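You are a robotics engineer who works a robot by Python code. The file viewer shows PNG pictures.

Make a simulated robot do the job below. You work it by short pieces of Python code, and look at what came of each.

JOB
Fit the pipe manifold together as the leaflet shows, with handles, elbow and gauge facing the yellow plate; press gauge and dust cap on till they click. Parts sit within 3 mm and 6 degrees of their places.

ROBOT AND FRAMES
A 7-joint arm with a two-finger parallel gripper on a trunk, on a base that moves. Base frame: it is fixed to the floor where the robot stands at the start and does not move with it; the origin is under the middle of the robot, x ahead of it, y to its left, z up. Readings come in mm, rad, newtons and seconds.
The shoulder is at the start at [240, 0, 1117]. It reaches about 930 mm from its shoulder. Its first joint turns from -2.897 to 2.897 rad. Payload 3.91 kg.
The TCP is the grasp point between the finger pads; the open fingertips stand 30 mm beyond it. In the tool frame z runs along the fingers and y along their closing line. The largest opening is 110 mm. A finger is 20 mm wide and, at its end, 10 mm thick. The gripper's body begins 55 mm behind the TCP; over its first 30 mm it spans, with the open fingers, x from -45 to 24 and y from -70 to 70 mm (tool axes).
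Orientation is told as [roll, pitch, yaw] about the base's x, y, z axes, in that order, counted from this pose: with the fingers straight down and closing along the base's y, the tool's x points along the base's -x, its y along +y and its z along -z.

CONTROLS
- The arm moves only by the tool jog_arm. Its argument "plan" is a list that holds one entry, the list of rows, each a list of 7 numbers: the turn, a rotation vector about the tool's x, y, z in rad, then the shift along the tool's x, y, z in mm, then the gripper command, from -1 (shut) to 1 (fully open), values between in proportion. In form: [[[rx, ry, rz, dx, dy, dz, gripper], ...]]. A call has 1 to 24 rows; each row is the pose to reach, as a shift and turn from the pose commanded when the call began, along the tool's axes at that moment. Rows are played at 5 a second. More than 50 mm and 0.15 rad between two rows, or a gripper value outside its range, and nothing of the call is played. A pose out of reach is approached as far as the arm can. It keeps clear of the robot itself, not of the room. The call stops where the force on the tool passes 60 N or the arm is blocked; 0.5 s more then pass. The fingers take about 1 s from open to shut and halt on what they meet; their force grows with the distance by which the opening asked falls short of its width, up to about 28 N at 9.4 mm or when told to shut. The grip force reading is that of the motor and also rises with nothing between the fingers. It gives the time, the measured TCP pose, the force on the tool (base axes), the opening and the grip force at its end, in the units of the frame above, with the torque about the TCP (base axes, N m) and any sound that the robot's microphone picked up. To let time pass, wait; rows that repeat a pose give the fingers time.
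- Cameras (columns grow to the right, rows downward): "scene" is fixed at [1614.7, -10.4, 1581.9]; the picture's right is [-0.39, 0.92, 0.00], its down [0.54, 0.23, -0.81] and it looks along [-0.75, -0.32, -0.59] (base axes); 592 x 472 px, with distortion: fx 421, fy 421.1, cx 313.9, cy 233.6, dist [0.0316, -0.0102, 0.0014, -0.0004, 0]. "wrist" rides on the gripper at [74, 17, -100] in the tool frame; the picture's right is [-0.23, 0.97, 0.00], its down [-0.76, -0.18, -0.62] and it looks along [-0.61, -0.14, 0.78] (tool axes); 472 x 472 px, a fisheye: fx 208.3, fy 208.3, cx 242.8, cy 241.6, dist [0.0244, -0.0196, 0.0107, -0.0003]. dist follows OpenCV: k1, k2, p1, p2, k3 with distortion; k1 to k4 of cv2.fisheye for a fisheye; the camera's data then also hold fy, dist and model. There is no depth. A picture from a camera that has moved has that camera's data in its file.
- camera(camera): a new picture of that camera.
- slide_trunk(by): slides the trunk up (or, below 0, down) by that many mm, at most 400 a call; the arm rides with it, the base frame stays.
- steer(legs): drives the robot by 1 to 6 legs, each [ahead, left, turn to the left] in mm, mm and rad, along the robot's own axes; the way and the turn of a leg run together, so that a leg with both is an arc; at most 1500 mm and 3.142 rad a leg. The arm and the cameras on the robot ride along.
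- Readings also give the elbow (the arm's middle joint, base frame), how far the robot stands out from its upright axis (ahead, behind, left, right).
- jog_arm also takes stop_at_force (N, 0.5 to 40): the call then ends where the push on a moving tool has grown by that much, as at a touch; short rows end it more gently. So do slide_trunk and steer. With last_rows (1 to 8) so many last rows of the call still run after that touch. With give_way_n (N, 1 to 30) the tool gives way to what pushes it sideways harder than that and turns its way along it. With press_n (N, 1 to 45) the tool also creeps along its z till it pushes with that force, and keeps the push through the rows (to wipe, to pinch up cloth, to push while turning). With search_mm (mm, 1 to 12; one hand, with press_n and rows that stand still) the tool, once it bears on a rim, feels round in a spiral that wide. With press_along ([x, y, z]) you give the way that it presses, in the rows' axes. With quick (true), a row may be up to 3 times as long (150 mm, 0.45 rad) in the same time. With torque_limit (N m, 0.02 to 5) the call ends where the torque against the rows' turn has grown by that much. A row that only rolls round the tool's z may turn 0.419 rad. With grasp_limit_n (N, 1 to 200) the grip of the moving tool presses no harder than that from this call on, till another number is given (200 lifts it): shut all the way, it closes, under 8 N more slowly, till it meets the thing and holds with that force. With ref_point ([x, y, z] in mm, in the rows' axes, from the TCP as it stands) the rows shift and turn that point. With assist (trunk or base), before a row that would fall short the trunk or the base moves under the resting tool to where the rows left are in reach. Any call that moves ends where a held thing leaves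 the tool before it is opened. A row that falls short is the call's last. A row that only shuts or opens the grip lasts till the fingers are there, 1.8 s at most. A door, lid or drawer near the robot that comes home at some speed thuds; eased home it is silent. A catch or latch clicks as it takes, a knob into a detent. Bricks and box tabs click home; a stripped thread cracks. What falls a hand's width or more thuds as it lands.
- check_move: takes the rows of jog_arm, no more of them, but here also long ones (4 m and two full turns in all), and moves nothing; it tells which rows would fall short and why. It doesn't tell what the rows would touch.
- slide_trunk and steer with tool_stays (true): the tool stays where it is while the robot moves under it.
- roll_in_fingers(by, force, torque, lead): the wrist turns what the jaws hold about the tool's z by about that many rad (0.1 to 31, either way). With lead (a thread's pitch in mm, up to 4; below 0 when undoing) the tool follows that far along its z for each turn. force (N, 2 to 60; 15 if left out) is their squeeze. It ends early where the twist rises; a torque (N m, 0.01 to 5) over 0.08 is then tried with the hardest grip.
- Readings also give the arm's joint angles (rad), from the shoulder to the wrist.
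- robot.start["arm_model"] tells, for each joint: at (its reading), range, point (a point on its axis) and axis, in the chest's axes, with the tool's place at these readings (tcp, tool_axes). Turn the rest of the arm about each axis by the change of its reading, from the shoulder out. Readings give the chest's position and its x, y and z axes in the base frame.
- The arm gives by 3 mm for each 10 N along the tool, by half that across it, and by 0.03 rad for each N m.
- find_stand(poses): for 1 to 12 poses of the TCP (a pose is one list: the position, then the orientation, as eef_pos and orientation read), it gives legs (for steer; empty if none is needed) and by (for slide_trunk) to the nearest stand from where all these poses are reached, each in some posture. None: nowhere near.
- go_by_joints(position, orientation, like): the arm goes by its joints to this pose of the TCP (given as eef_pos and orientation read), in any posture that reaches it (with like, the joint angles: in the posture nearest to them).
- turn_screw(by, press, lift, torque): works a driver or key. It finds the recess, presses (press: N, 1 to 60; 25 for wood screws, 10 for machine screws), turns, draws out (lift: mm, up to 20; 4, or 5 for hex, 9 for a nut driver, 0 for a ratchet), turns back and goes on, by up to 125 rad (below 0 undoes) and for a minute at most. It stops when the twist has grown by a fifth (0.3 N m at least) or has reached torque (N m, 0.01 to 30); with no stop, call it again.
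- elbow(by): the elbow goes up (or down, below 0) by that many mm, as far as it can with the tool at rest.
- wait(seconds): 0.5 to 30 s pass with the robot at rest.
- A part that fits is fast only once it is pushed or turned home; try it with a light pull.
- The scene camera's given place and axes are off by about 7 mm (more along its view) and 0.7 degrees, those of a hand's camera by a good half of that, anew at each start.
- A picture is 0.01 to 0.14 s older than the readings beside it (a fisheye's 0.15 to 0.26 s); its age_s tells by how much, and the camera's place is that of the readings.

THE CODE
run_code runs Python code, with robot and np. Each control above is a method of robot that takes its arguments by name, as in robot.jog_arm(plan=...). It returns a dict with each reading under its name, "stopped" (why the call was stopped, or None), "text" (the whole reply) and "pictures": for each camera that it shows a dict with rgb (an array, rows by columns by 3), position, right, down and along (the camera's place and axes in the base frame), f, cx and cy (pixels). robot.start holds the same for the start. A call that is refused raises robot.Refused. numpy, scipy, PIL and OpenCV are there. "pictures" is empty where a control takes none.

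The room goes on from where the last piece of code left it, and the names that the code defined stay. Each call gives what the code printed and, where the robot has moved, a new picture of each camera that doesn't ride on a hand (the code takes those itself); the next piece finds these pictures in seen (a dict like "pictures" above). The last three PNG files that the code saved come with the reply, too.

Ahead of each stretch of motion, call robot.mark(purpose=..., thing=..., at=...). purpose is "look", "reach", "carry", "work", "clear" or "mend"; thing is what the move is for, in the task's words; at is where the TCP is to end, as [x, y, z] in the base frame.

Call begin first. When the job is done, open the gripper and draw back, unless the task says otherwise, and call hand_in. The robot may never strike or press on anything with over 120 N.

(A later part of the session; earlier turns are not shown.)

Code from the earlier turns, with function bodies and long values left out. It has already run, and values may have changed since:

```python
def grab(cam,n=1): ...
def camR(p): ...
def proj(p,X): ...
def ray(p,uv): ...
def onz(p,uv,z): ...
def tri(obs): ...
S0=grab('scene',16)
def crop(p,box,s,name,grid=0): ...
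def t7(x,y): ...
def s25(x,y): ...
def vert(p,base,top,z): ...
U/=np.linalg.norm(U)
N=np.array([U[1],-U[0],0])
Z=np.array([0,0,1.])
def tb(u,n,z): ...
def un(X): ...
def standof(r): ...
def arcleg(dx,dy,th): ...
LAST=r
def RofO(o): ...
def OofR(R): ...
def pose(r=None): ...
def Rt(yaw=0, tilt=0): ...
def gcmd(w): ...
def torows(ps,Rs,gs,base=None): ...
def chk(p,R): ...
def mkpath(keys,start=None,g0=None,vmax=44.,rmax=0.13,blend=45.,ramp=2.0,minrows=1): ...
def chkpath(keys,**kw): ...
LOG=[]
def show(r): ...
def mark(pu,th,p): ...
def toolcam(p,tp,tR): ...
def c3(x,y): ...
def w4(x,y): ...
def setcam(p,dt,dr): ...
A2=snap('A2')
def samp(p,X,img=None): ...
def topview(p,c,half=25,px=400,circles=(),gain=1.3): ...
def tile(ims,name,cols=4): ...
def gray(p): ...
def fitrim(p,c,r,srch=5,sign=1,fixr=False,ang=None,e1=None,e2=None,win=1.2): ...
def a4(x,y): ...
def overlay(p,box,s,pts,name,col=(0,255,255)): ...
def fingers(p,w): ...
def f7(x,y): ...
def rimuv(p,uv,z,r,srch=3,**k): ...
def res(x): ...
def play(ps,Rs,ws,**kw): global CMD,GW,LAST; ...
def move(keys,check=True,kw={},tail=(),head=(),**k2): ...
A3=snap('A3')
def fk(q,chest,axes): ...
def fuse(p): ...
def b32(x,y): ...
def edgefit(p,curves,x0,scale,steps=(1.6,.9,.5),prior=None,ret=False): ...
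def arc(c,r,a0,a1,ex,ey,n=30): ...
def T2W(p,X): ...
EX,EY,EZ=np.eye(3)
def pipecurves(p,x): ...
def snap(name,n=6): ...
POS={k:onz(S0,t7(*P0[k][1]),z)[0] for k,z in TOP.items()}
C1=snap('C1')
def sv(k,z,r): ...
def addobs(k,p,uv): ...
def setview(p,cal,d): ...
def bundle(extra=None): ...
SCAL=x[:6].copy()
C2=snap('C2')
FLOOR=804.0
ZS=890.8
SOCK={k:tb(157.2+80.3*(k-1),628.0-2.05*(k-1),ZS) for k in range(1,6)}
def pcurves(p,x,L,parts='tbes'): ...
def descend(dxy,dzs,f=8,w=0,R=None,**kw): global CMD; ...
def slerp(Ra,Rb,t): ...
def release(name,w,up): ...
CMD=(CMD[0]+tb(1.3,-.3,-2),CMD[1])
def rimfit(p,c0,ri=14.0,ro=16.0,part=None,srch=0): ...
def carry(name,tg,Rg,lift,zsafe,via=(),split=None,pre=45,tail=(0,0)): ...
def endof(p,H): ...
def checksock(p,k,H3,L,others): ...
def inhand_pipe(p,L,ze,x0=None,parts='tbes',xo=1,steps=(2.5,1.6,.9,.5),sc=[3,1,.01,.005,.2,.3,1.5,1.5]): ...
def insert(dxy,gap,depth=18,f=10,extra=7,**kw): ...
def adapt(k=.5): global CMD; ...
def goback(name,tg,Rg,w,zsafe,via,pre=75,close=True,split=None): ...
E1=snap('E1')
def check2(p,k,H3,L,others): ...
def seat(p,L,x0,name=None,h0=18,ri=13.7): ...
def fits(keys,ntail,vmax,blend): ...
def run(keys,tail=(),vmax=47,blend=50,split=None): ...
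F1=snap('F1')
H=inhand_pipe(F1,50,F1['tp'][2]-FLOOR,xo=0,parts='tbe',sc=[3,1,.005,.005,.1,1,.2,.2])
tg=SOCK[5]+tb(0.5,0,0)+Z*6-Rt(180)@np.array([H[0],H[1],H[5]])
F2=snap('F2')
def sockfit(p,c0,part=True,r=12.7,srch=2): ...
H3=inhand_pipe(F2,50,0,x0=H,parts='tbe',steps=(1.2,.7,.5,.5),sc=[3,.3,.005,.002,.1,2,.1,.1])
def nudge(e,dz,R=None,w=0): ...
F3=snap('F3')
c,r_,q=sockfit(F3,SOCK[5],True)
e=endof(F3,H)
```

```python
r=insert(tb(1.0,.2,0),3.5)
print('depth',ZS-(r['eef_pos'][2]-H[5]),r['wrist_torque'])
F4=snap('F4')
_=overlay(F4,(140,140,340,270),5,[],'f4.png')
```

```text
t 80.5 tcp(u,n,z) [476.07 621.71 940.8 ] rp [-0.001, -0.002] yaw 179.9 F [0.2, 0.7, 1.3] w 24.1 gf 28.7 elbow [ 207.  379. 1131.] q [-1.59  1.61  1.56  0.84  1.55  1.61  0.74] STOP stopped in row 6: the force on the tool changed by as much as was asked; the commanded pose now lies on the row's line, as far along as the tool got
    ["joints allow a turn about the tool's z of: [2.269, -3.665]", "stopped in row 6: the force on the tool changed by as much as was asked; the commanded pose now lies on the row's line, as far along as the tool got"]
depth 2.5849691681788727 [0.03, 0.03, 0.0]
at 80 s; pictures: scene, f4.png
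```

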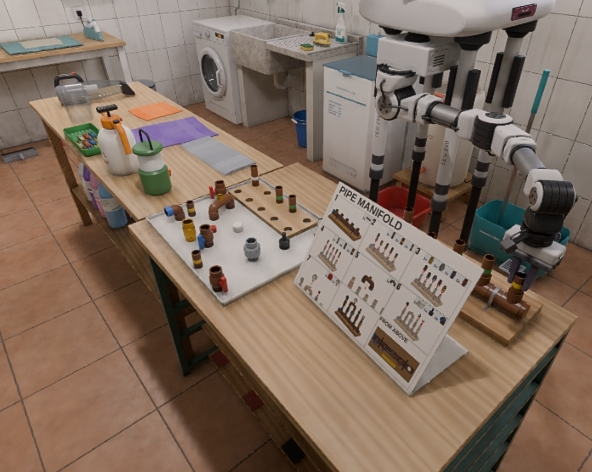

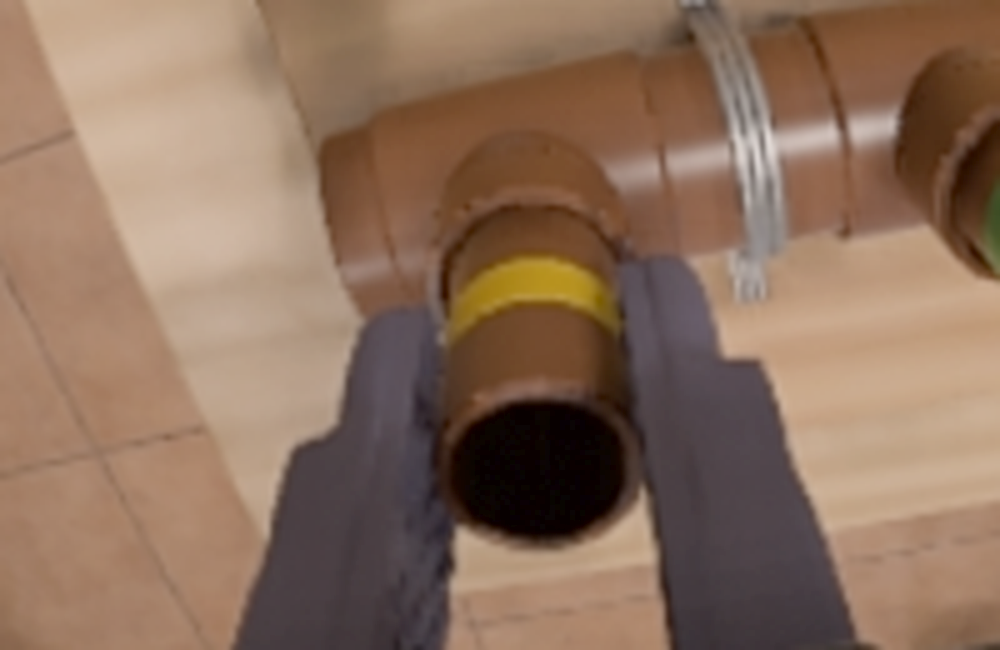

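```python
c,r_,q=sockfit(F4,SOCK[5],True); print(un(c-SOCK[5]),un(endof(F4,H)-SOCK[5]))
def feel(press=12,mm=3,n=3,**kw):
    global CMD
    p0,Rc=CMD
    r=play([p0]*n,[Rc]*n,[0]*n,press_n=press,search_mm=mm,**kw); CMD=(np.array(r['eef_pos']),Rc); return r
mark('work','second short pipe with yellow band',CMD[0]-Z*15)
r=feel()
print('depth',ZS-(r['eef_pos'][2]-H[5]),r['wrist_torque'])
F5=snap('F5')
_=overlay(F5,(140,140,340,270),5,[],'f5.png')
```

```text
[-1.96  0.48  0.  ] [-2.13 -0.28 -2.2 ]
t 83.6 tcp(u,n,z) [477.95 622.55 925.  ] rp [-0.007, -0.005] yaw 179.8 F [-1.0, -0.3, 2.2] w 24.1 gf 28.0 elbow [ 209.  382. 1126.] q [-1.59  1.59  1.57  0.84  1.56  1.58  0.74] STOP stopped in row 3: it sank and bears again, or is held from two sides; the commanded pose is now the measured one
    ['mean force: [0.41, 1.23, 5.71]', "joints allow a turn about the tool's z of: [2.269, -3.665]", 'the tool went since the first touch: [0.9, 0.8, -16.2]', 'stopped in row 3: it sank and bears again, or is held from two sides; the commanded pose is now the measured one']
depth 18.384969168178827 [-0.02, 0.04, 0.0]
at 84 s; pictures: scene, f5.png
```

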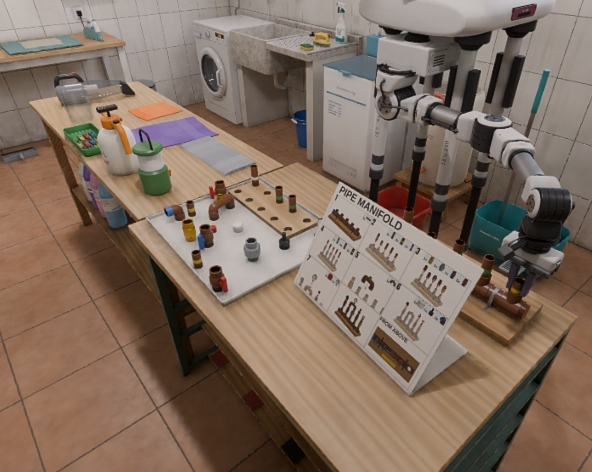

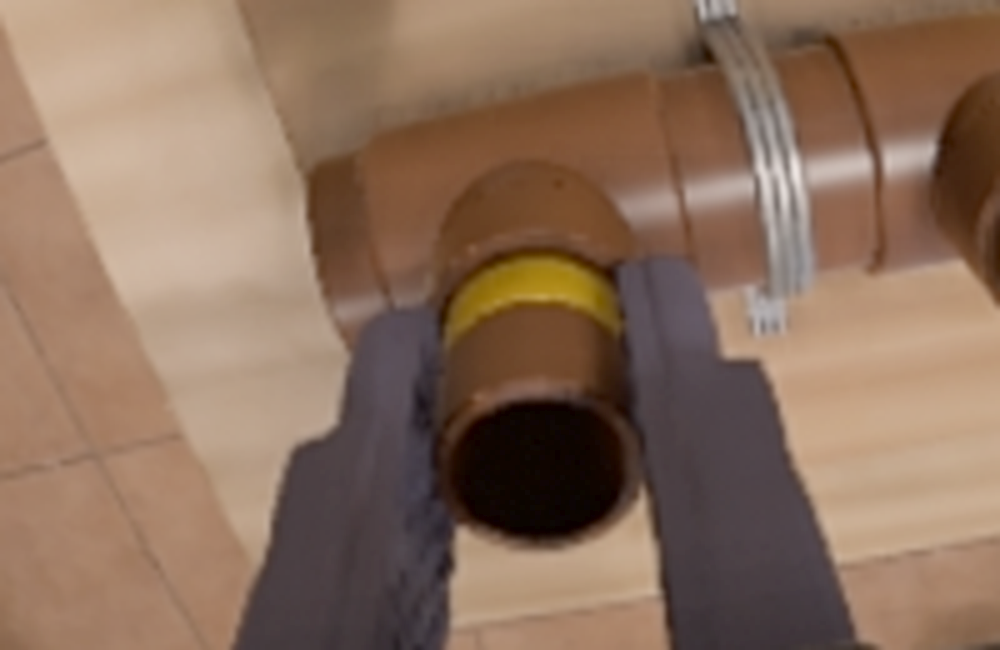

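```python
def az(v): return np.degrees(np.arctan2(v@U,v@N))
X,e=tri([(E1,b32(656,195)),(S0,t7(495,260)),(A2,a4(88,376))]); print('rv1 handle top',un(X),e)
c,r_,q=fitrim(E1,POS['rv1'],13.7,2); print(un(c),r_,q, 'az',az(X-c),np.linalg.norm((X-c)[:2]))
zh=X[2]
hb=onz(C1,b32(340,524),zh)[0]; cb,r_,q=fitrim(C1,POS['bv'],13,2); print('bv',un(cb),un(hb),az(hb-cb),np.linalg.norm((hb-cb)[:2]))
h2=onz(S0,t7(582,895),zh)[0]; c2,r_,q=fitrim(S0,onz(S0,t7(530,832),868.6)[0],13,2); print('rv2',un(c2),un(h2),az(h2-c2),np.linalg.norm((h2-c2)[:2]))
hb2=onz(S0,t7(417,600),zh)[0]; c3_,r_,q=fitrim(S0,POS['bv'],13,2);print('bv scene',az(hb2-c3_),np.linalg.norm((hb2-c3_)[:2]))
POS['rv2']=c2
tile([topview(E1,np.r_[c[:2],zh],45,500),topview(C1,np.r_[cb[:2],zh],45,500),topview(S0,np.r_[c2[:2],zh],45,500),overlay(S0,(200,255,240,300),11,[],None),overlay(C2,(120,230,200,300),7,[],None),overlay(S0,(175,210,270,270),6,[],None)],'h.png',3)
```

```text
rv1 handle top [-470.05  895.56  858.14] [array([-0.3, -1.1]), array([ 0. , -0.1]), array([ 0.5, -0. ])]
[-461.98  864.24  868.65] 13.695737448002198 0.187569627743975 az -14.435040995508938 32.341140142941384
bv [-254.68 1032.96  868.56] [-239.06 1060.94  858.14] 29.176223168036987 32.04341771557393
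rv2 [ -69.84 1104.65  868.6 ] [ -38.37 1102.1   858.14] 94.62993264106242 31.57431886972922
bv scene 30.21998250582944 31.356816520643353
at 84 s; pictures: h.png
```

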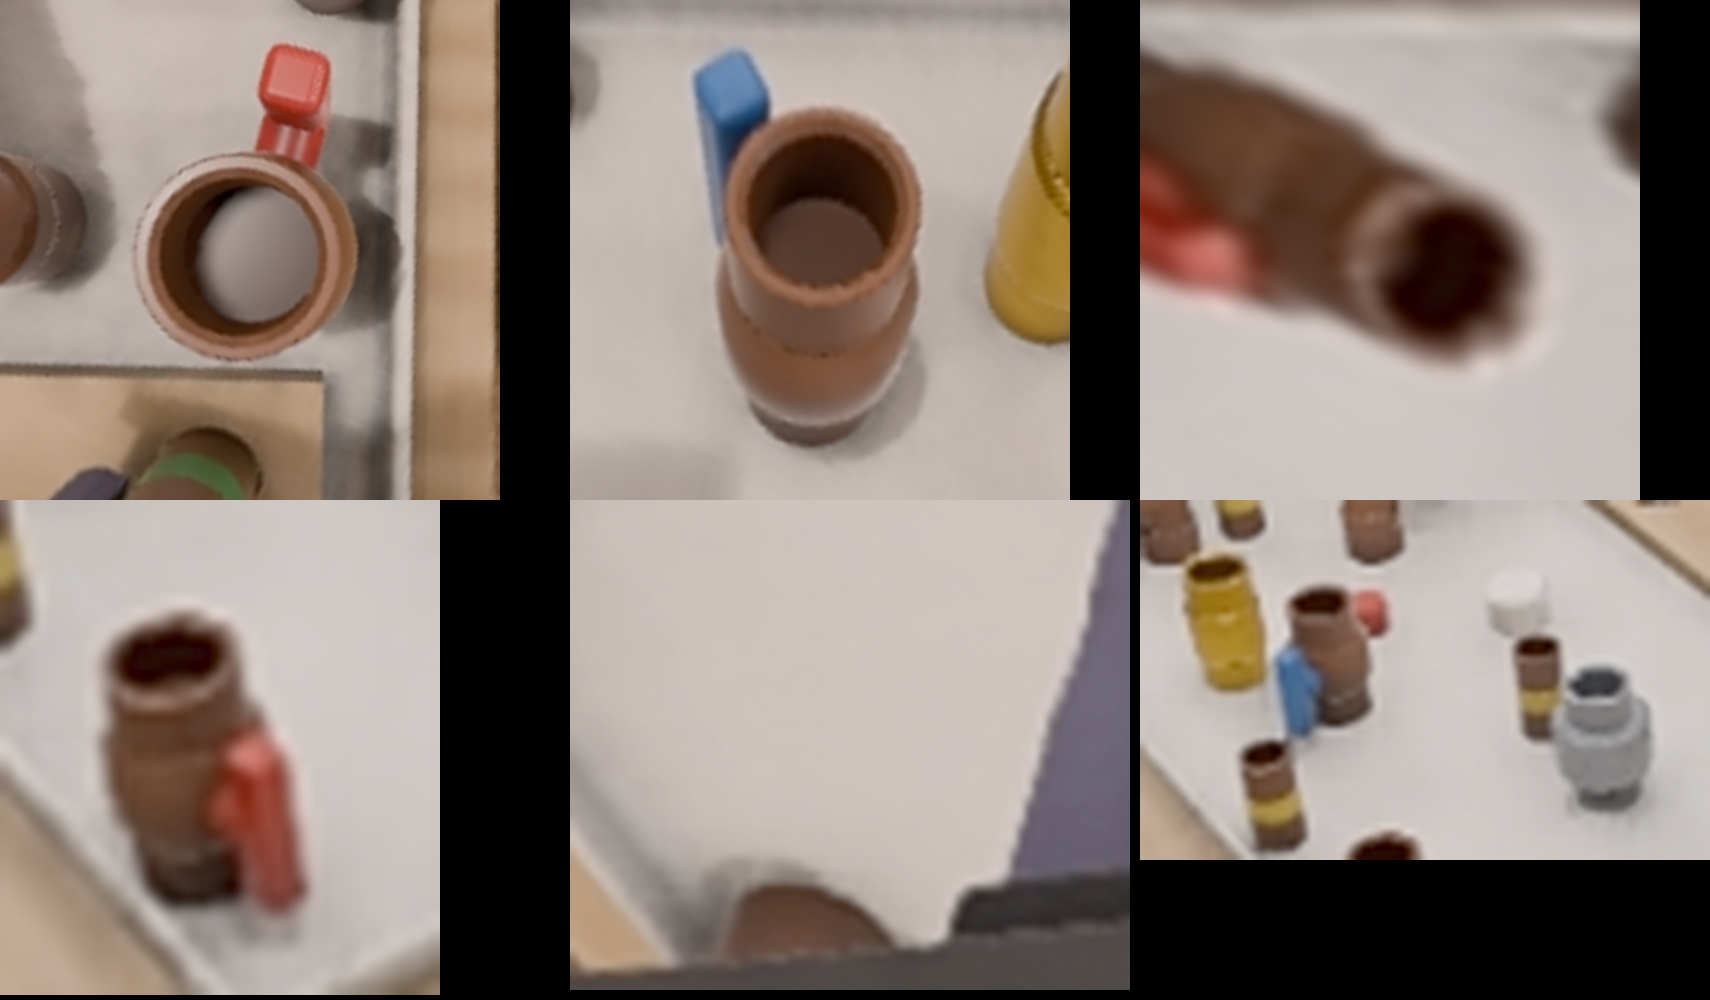

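```python
def rings(c,prof): return np.concatenate([arc(np.r_[c[:2],FLOOR+h],r,0,360,U,N,50) for h,r in prof])
cb=fitrim(C1,POS['bv'],13,2)[0]; cu=fitrim(C1,POS['union'],13,2)[0]
ims=[overlay(C1,(90,95,180,180),7,rings(cb,[(64.6,16),(46.6,16),(32,20),(0,16)]),None),
overlay(C1,(215,205,295,290),7,rings(cu,[(64.6,16),(46.6,16),(44,23),(20,23)]),None),
overlay(C1,(50,45,140,115),7,rings(POS['brass'],[(64.6,16),(46.6,16),(0,16)]),None),
overlay(A3,(25,245,85,305),10,[],None),overlay(A2,(55,225,105,275),12,[],None),overlay(F1,(0,140,70,260),5,[],None)]
tile(ims,'v.png',3)
```

```text
at 84 s; pictures: v.png
```

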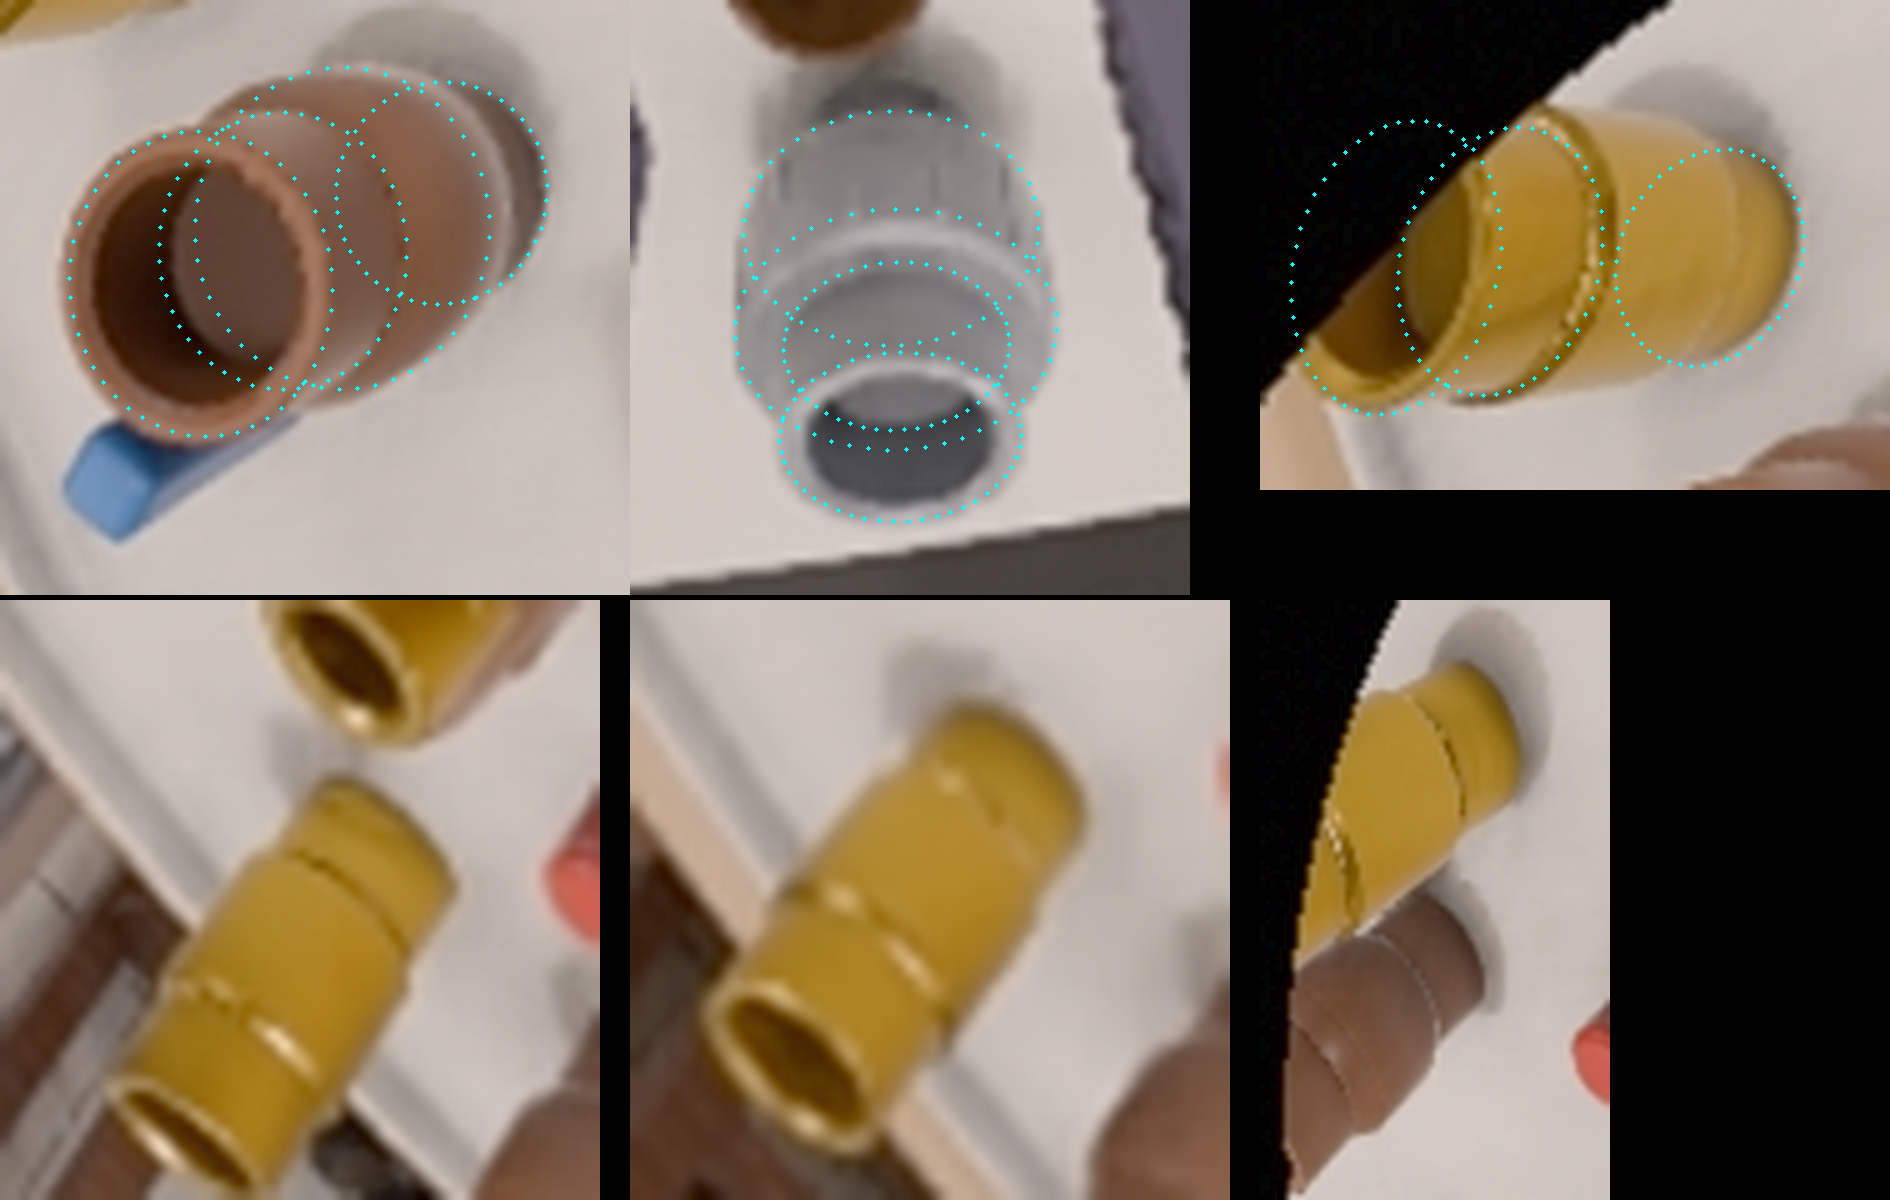

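```python
TILT=0
def vR(p): return p['tR']@(Rt(0,0).T@Rt(0,p.get('tilt',0))).T
def T2W(p,X): return p['tp']+np.array(X)@vR(p).T
def W2T(p,X): return (np.array(X)-p['tp'])@vR(p)
def snap(name,n=6):
    p=grab('wrist',n); p['tp'],p['tR']=pose(); p['name']=name; p['pos0']=p['position'].copy(); p['R0']=camR(p); p['w']=LAST['width']; del p['avg']; LOG.append(p); fuse(p); p['cmd']=CMD; p['tilt']=TILT; return p
def graspat(c,h,back,Rg): return np.r_[c[:2],FLOOR+h]-back*Rg[:,2]
release('second short pipe with yellow band',44,70); adapt()
TILT=12; Rg=Rt(167,TILT); tg=graspat(POS['brass'],38,19,Rg)
mark('reach','brass check valve',tg); p0=CMD[0]
run([(np.r_[p0[:2],1000],Rt(180),50),(tb(380,622,1020),Rt(180)),(tb(130,635,1025),Rt(178)),(tb(-110,750,1000),Rt(174,4)),(tg+Z*65,Rg,56)],tail=[56,56],split=3)
G1=snap('G1'); adapt()
c,r_,q=fitrim(G1,np.r_[POS['brass'][:2],868.6],13.3,3); print(un(c),r_,q)
tile([overlay(G1,(60,20,420,310),3.4,rings(c,[(64.6,16),(49,18)]),None)],'g1.png')
```

```text
err [ 0.18 -0.31 -0.7 ] [ 7.17  3.09 -2.71]
t 84.3 tcp(u,n,z) [478.13 622.24 924.3 ] rp [-0.005, -0.006] yaw 179.8 F [0.8, 0.5, -0.2] w 43.9 gf 0.1 elbow [ 208.  383. 1125.] q [-1.59  1.59  1.57  0.84  1.56  1.58  0.74]  
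    ['mean force: [0.1, 0.19, 1.43]', "joints allow a turn about the tool's z of: [2.269, -3.665]"]
  err [ 0.17 -1.74 -2.3 ] [10.06  0.89  2.44]
t 88.2 tcp(u,n,z) [-109.83  748.26  997.7 ] rp [-0.008, -0.076] yaw 174.2 F [-1.0, -0.5, 0.2] w 49.8 gf 0.1 elbow [ 153.  519. 1214.] q [-1.18  1.84  1.5   2.09  1.25  1.55 -0.81]  
    ["joints allow a turn about the tool's z of: [3.84, -2.269]"]
Traceback (most recent call last):
  File "code49", line 12, in <module>
    run([(np.r_[p0[:2],1000],Rt(180),50),(tb(380,622,1020),Rt(180)),(tb(130,635,1025),Rt(178)),(tb(-110,750,1000),Rt(174,4)),(tg+Z*65,Rg,56)],tail=[56,56],split=3)
    ~~~^^^^^^^^^^^^^^^^^^^^^^^^^^^^^^^^^^^^^^^^^^^^^^^^^^^^^^^^^^^^^^^^^^^^^^^^^^^^^^^^^^^^^^^^^^^^^^^^^^^^^^^^^^^^^^^^^^^^^^^^^^^^^^^^^^^^^^^^^^^^^^^^^^^^^^^^^^^^
  File "code41", line 11, in run
    return run(keys[split+1:],tail=tail,vmax=44,blend=blend)
  File "code41", line 7, in run
    if o: return move(keys,tail=tail,**o)
                 ~~~~^^^^^^^^^^^^^^^^^^^^
  File "code15", line 17, in move
    assert t.startswith('every row'),t
           ~~~~~~~~~~~~^^^^^^^^^^^^^
AssertionError: would fall short: row 9, 10, 11, 12, 13 (row 9: the arm is stretched; short by 6.0 mm and 0.0 rad; no clear posture reaches the last pose from here; it does with the base 200.0 mm ahead and 0.0 to the left; it does with the tool turned by [-0.332, -0.401, 0.0] rad about the base axes; with assist the robot looks for a place from which the rows are in reach)
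at 88 s; pictures: scene
```

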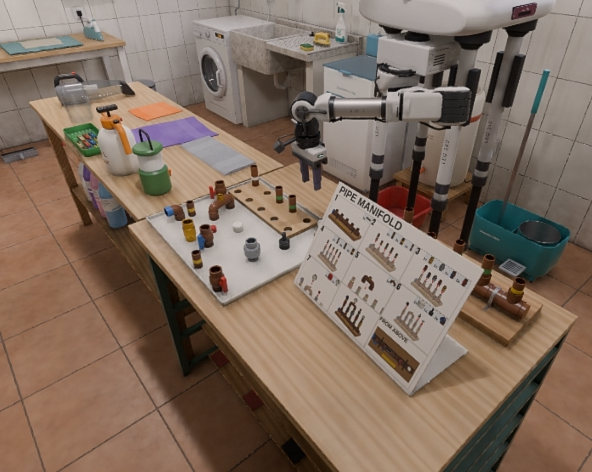

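```python
def adapt(k=.5,kr=.5):
    global CMD
    p,R=pose(); CMD=(CMD[0]+k*(p-CMD[0]),slerp(CMD[1],R,kr))
adapt(.4,.85)
TILT=-12; Rg=Rt(167,TILT); tg=graspat(POS['brass'],38,19,Rg)
run([(tg+Z*65,Rg,56)],tail=[56,56])
G1=snap('G1'); adapt()
c,r_,q=fitrim(G1,np.r_[POS['brass'][:2],868.6],13.3,3); print(un(c),r_,q)
tile([overlay(G1,(60,20,420,310),3.4,rings(c,[(64.6,16),(49,18)]),None)],'g1.png')
```

```text
err [-1.32 -3.99 -5.08] [ 2.32  1.24 -9.6 ]
t 90.7 tcp(u,n,z) [-312.84 1050.28  920.5 ] rp [-0.001, 0.207] yaw 166.4 F [0.9, -0.4, 0.3] w 56.1 gf 0.2 elbow [-105.  708. 1135.] q [-0.24  1.64  1.7   0.92  1.53  1.33 -0.46]  
    ['mean force: [0.5, -0.23, 0.22]', "joints allow a turn about the tool's z of: [3.316, -2.443]"]
[-312.81 1058.31  868.6 ] 12.934527649049777 0.19297477883062714
at 91 s; pictures: scene, g1.png
```

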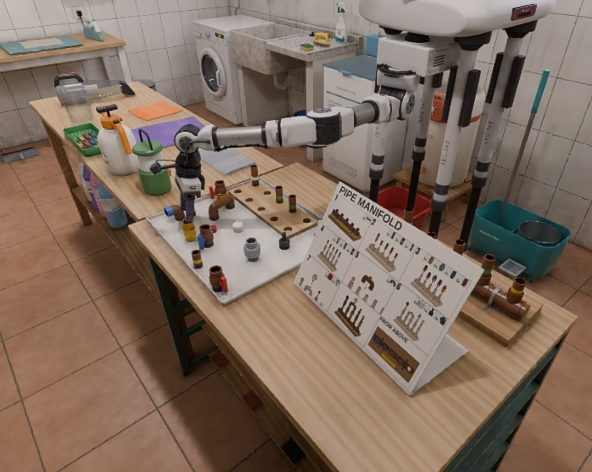

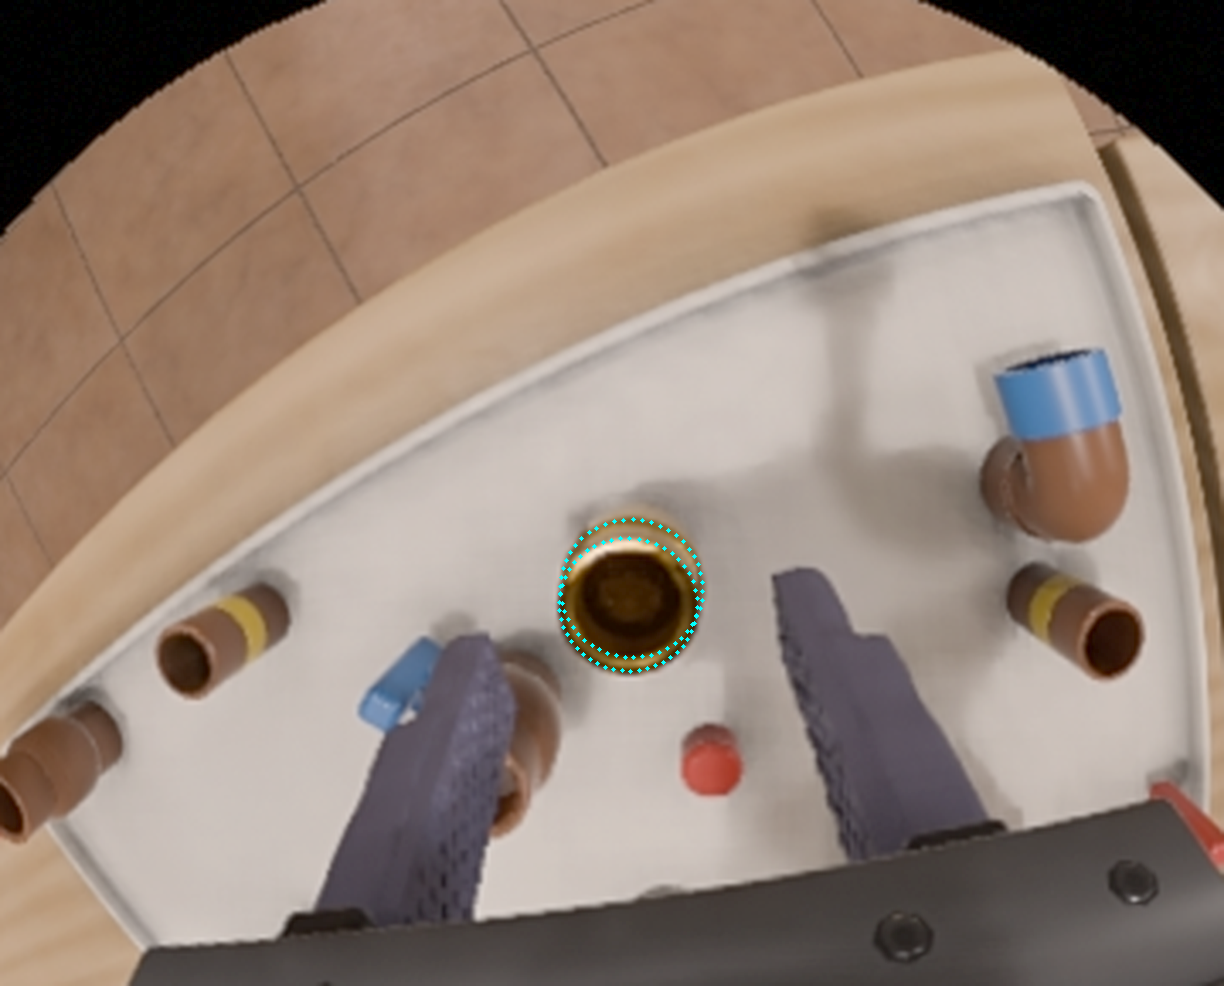

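```python
CMD=(G1['tp'].copy(),CMD[1])
tg=graspat(c,38,19,Rg)
move([(tg,Rg,56)],vmax=25,tail=[56,0])
G2=snap('G2'); adapt(.5,.3)
def vcurves(p,x,rings_):
    xo,yo,tx,ty,ze=x[:5]
    C=lambda h:np.array([xo-tx*h,yo-ty*h,ze-h])
    return [T2W(p,arc(C(h),r,a0,a1,EX,EY)) for h,r,a0,a1 in rings_]
def inhand(p,x0,rings_,sc=[3,1,.004,.004,.6],steps=(2,1.2,.7,.5)):
    x,q=edgefit(p,lambda x:vcurves(p,x,rings_),np.array(x0,float),sc,steps=steps); print('in hand',x.round(3).tolist(),round(q,2)); return x
def end5(p,x): return T2W(p,[x[0],x[1],x[4]])
e0=W2T(G2,np.r_[c[:2],FLOOR]); print(e0)
RB=[(64.6,16,-60,60),(64.6,16,130,230),(0,16,-50,70)]
H=inhand(G2,[e0[0],0,0,0,e0[2]],RB)
tile([overlay(G2,(190,150,300,290),7,np.concatenate(vcurves(G2,H,RB)),None),overlay(G2,(190,150,300,290),7,[],None)],'g2.png')
```

```text
err [-0.86 -0.3   1.92] [ 2.2   2.64 -0.8 ]
t 93.1 tcp(u,n,z) [-312.78 1054.17  862.5 ] rp [0.0, 0.206] yaw 167.0 F [-0.2, 0.5, -0.4] w 35.7 gf 28.2 elbow [-109.  709. 1109.] q [-0.22  1.56  1.73  0.88  1.57  1.25 -0.46]  
    ['mean force: [0.22, -0.28, -0.15]', "joints allow a turn about the tool's z of: [3.316, -2.443]"]
[ 4.52 -1.38 58.87]
in hand [4.472, -0.975, 0.012, -0.015, 56.785] 0.14
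at 93 s; pictures: scene, g2.png
```

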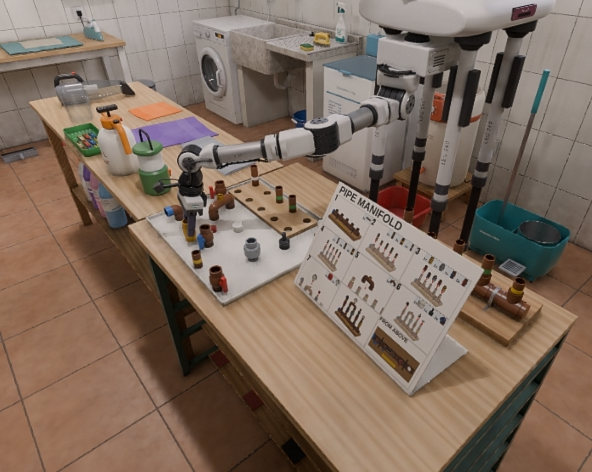

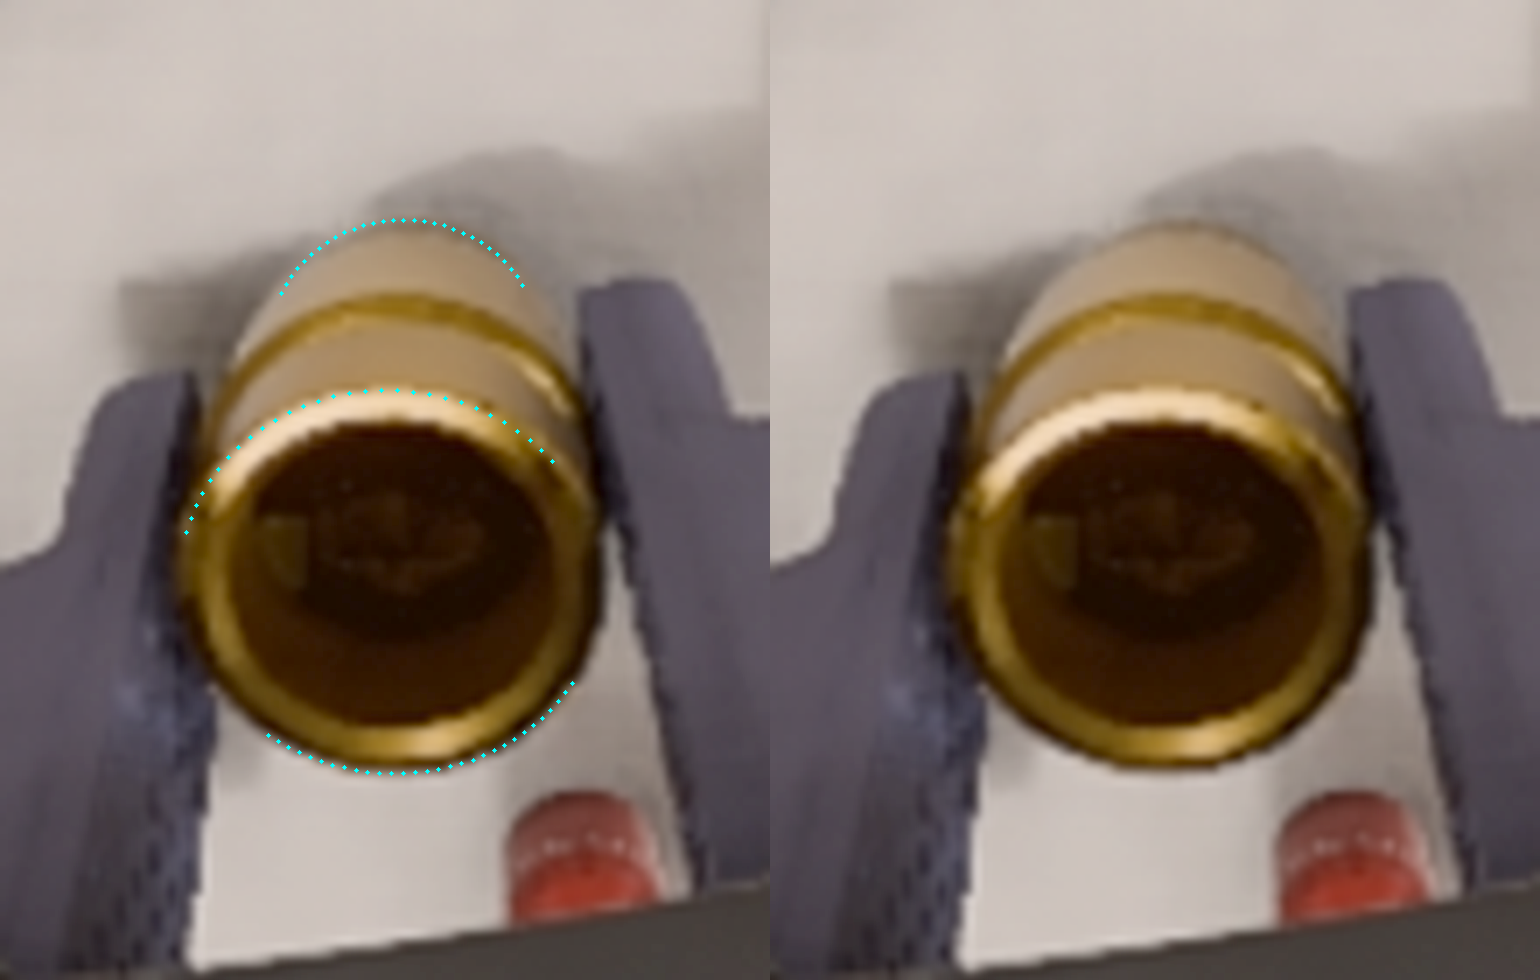

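```python
H=np.array([4.0,0,0,0,58.2])
ZP={1:873+90,2:873+50,3:873+70,4:873+70,5:873+50}
def over(k,z,H,yaw,off=(0,0)): return np.r_[SOCK[k][:2],z]+tb(off[0],off[1],0)-Rt(yaw)@np.array([H[0],H[1],H[4]])
Rg=Rt(180,TILT); tg=over(5,ZP[5]+20,H,180,(0,.4))
mark('carry','brass check valve',tg-Z*38); p0=CMD[0]
run([(p0+Z*110,CMD[1]),(tb(-110,760,1025),Rt(174,TILT)),(tb(130,640,1048),Rg),(np.r_[(tg-U*25)[:2],1040],Rg),(tg,Rg)],tail=[0,0],split=3)
G3=snap('G3')
RT=[(64.6,16,-60,60),(64.6,16,130,230)]
H3=inhand(G3,H,RT,sc=[3,1,.001,.001,1.5])
def colpts(k,top): return np.concatenate([arc(np.r_[SOCK[k][:2],top],12.5,0,360,U,N,40),arc(SOCK[k],16,0,360,U,N,40)])
print('end',un(end5(G3,H)-np.r_[SOCK[5][:2],ZP[5]]))
for k in (4,3):
    c,r_,q=fitrim(G3,np.r_[SOCK[k][:2],ZP[k]],10.3,3); print(k,un(c-SOCK[k]),r_,q)
tile([overlay(G3,(190,130,400,290),4.2,np.concatenate([colpts(5,ZP[5]),colpts(4,ZP[4])]),None),overlay(G3,(190,130,400,290),4.2,[],None)],'g3.png')
```

```text
err [-0.92  1.41 -1.3 ] [-3.32 -0.07 -2.32]
t 98.4 tcp(u,n,z) [ 452.48  617.61 1038.7 ] rp [0.003, 0.211] yaw 179.9 F [-0.3, -0.6, -0.9] w 35.9 gf 27.6 elbow [ 205.  323. 1165.] q [-1.75  1.68  1.39  1.05  1.43  1.62  0.66]  
    ["joints allow a turn about the tool's z of: [2.269, -3.665]"]
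  err [ 1.05  3.13 -3.6 ] [-2.45 -0.51 -2.11]
t 99.2 tcp(u,n,z) [479.45 619.33 997.6 ] rp [0.002, 0.211] yaw 179.9 F [0.2, -0.1, -1.5] w 35.9 gf 27.5 elbow [ 208.  343. 1145.] q [-1.69  1.63  1.42  0.92  1.46  1.57  0.76]  
    ['mean force: [0.33, 0.76, -2.11]', "joints allow a turn about the tool's z of: [2.094, -3.665]"]
in hand [3.674, 0.044, 0.0, -0.0, 56.852] 0.12
end [ 0.99  3.36 16.74]
4 [ 0.67  1.64 52.2 ] 10.040821477449636 0.07563039492450144
3 [ 1.01  1.45 52.2 ] 10.054909306066586 0.09953401976623522
at 99 s; pictures: scene, g3.png
```

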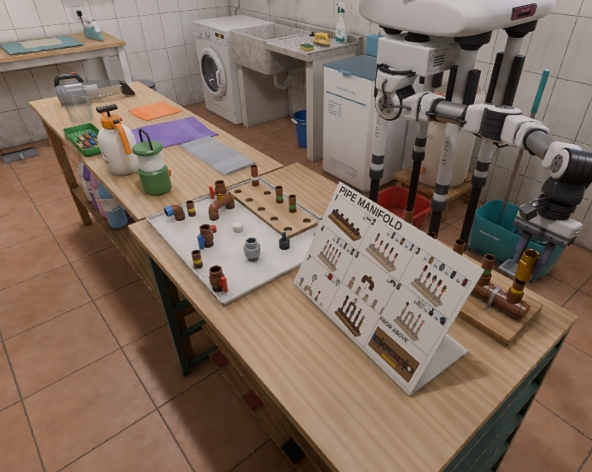

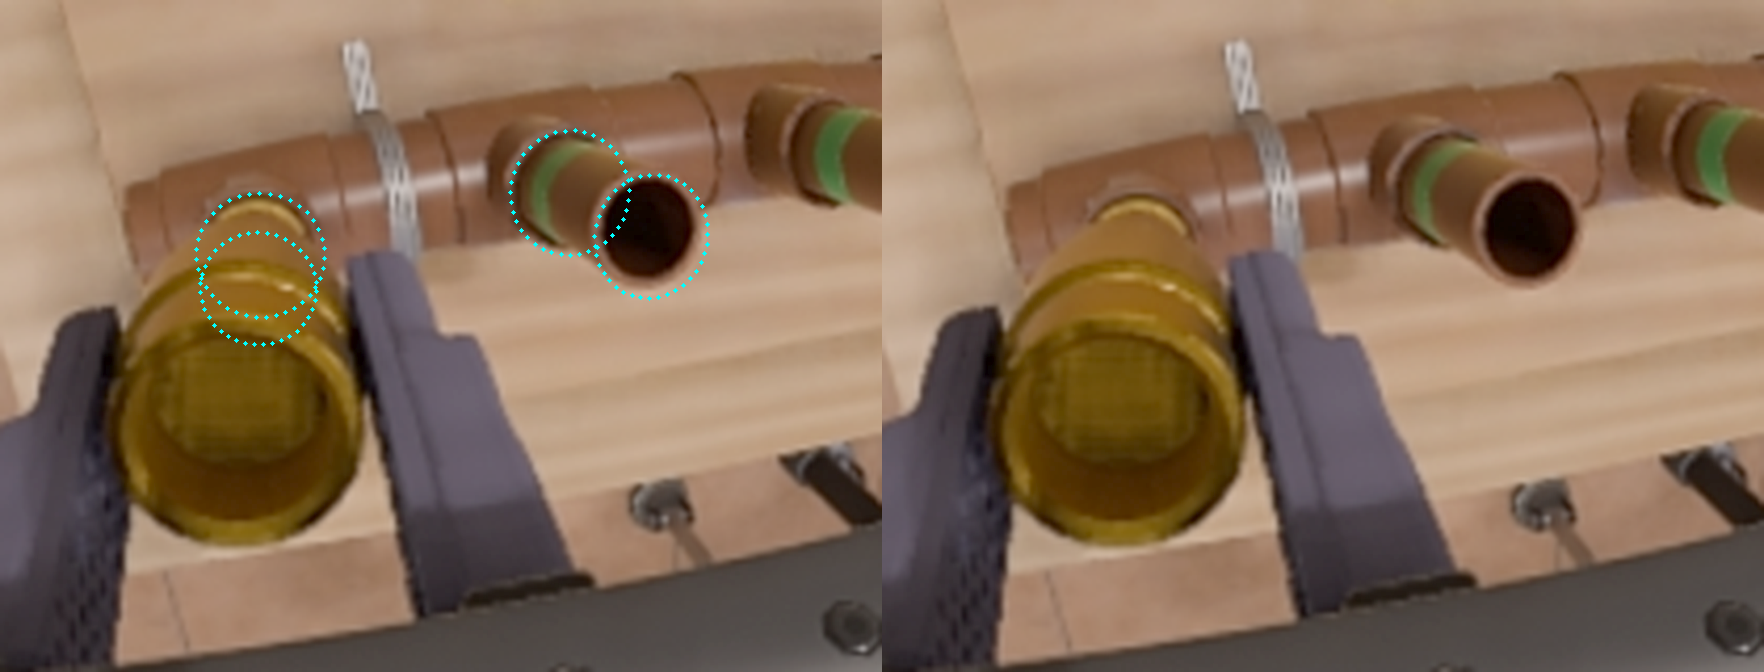

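```python
def insert(dxy,gap,depth=18,f=10,extra=7,**kw):
    tot=gap+depth; dz=[min(2,gap*.3),min(5,gap*.7)]
    while dz[-1]<tot-5: dz.append(dz[-1]+(3 if gap-5<dz[-1]<gap+3 else 4.5))
    while dz[-1]<tot+extra: dz.append(dz[-1]+2.2)
    return descend(dxy,dz,f=f,**kw)
H=np.array([3.8,0,0,0,57.3])
r=insert(tb(-.2,-1.4,0),17.5)
print('depth',ZP[5]-(r['eef_pos'][2]-H[4]),r['wrist_torque'])
G4=snap('G4'); H3=inhand(G4,H,RT,sc=[3,1,.001,.001,1.5])
_=overlay(G4,(150,130,400,290),4.2,[],'g4.png')
```

```text
t 102.7 tcp(u,n,z) [477.07 616.39 964.6 ] rp [0.002, 0.213] yaw 179.9 F [0.0, -0.3, 1.0] w 35.9 gf 27.5 elbow [ 210.  335. 1127.] q [-1.72  1.59  1.45  0.96  1.48  1.52  0.75] STOP stopped in row 14: the force on the tool changed by as much as was asked; the commanded pose now lies on the row's line, as far along as the tool got
    ["joints allow a turn about the tool's z of: [2.269, -3.665]", "stopped in row 14: the force on the tool changed by as much as was asked; the commanded pose now lies on the row's line, as far along as the tool got"]
depth 15.699999999999932 [0.01, 0.0, 0.0]
in hand [3.71, 0.082, 0.0, -0.0, 56.692] 0.13
at 103 s; pictures: scene, g4.png
```

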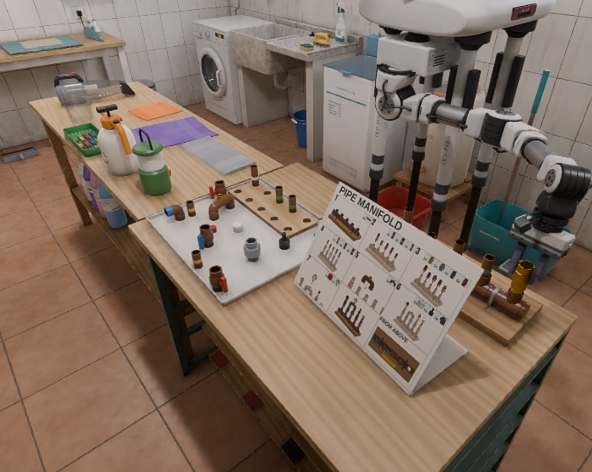

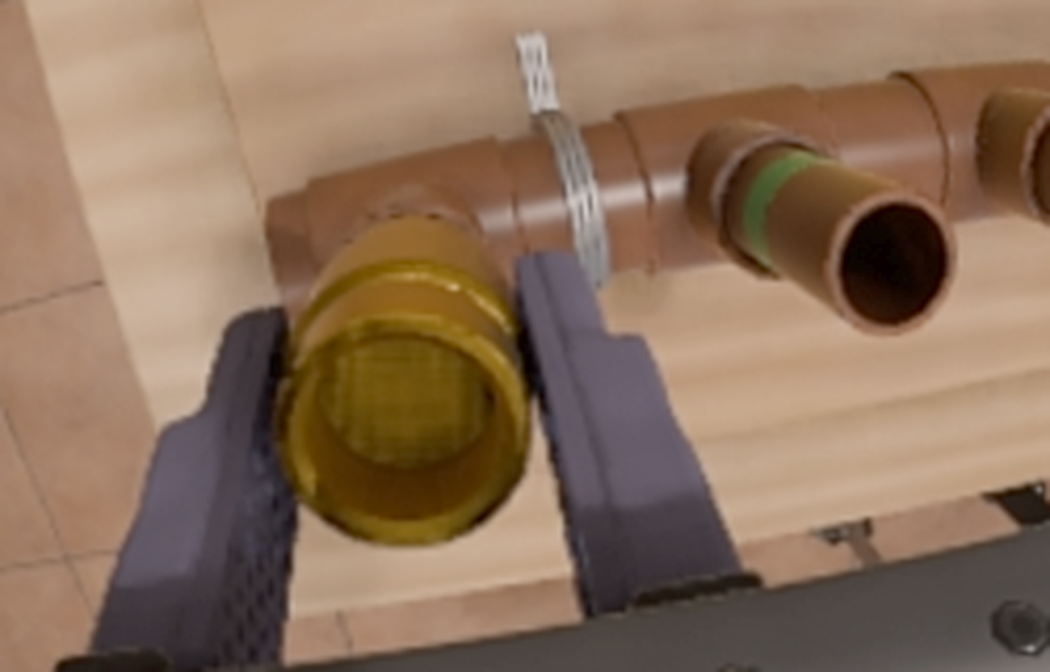

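```python
release('brass check valve',56,70); adapt(.5,.3)
POS['bv']=np.r_[cb[:2],868.6]
Rg=Rt(209.5); tg=POS['bv']+Z*16.5; p0=CMD[0]
mark('reach','valve with blue handle',tg)
run([(np.r_[p0[:2],1030],CMD[1],56),(tb(130,635,1030),Rt(184,-6)),(tb(-120,745,1010),Rt(190,-2)),(tg+Z*45,Rg,52)],tail=[52,52],split=2)
TILT=0
H1=snap('H1'); adapt(.3,.3)
S2=grab('scene',8); S2['pos0']=S2['position'].copy(); S2['R0']=camR(S2); setcam(S2,SCAL[:3],SCAL[3:])
c,r_,q=fitrim(H1,POS['bv'],13.3,3); print(un(c),r_,q)
def axisrings(k,zs): return np.concatenate([arc(np.r_[SOCK[k][:2],z],r,0,360,U,N,24) for z,r in zs])
tile([overlay(H1,(160,90,340,290),4.5,rings(c,[(64.6,16)]),None),overlay(S2,(470,240,540,310),12,axisrings(5,[(ZS,16),(907.5,16),(972,16)]),None)],'h1.png')
```

```text
err [-0.86  2.12 -2.4 ] [-2.45 -0.51 -2.11]
t 103.5 tcp(u,n,z) [477.34 616.92 962.2 ] rp [0.002, 0.211] yaw 179.9 F [-0.4, -0.8, -0.1] w 55.8 gf 0.1 elbow [ 210.  335. 1127.] q [-1.72  1.58  1.45  0.96  1.48  1.52  0.75]  
    ['mean force: [0.28, 0.1, 0.76]', "joints allow a turn about the tool's z of: [2.269, -3.665]"]
  err [-1.02  2.    1.  ] [-5.17  3.77 -4.37]
t 108.3 tcp(u,n,z) [-255.7  1034.96  931.1 ] rp [0.005, -0.004] yaw 209.2 F [0.0, 0.6, 0.3] w 52.7 gf 0.0 elbow [-103.  705. 1151.] q [-0.24  1.68  1.78  0.78  1.34  1.5  -1.04]  
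    ['mean force: [0.9, -0.29, 0.03]', "joints allow a turn about the tool's z of: [4.014, -1.92]"]
[-253.43 1033.59  868.6 ] 12.562758271899321 0.12347400530386135
at 108 s; pictures: scene, h1.png
```

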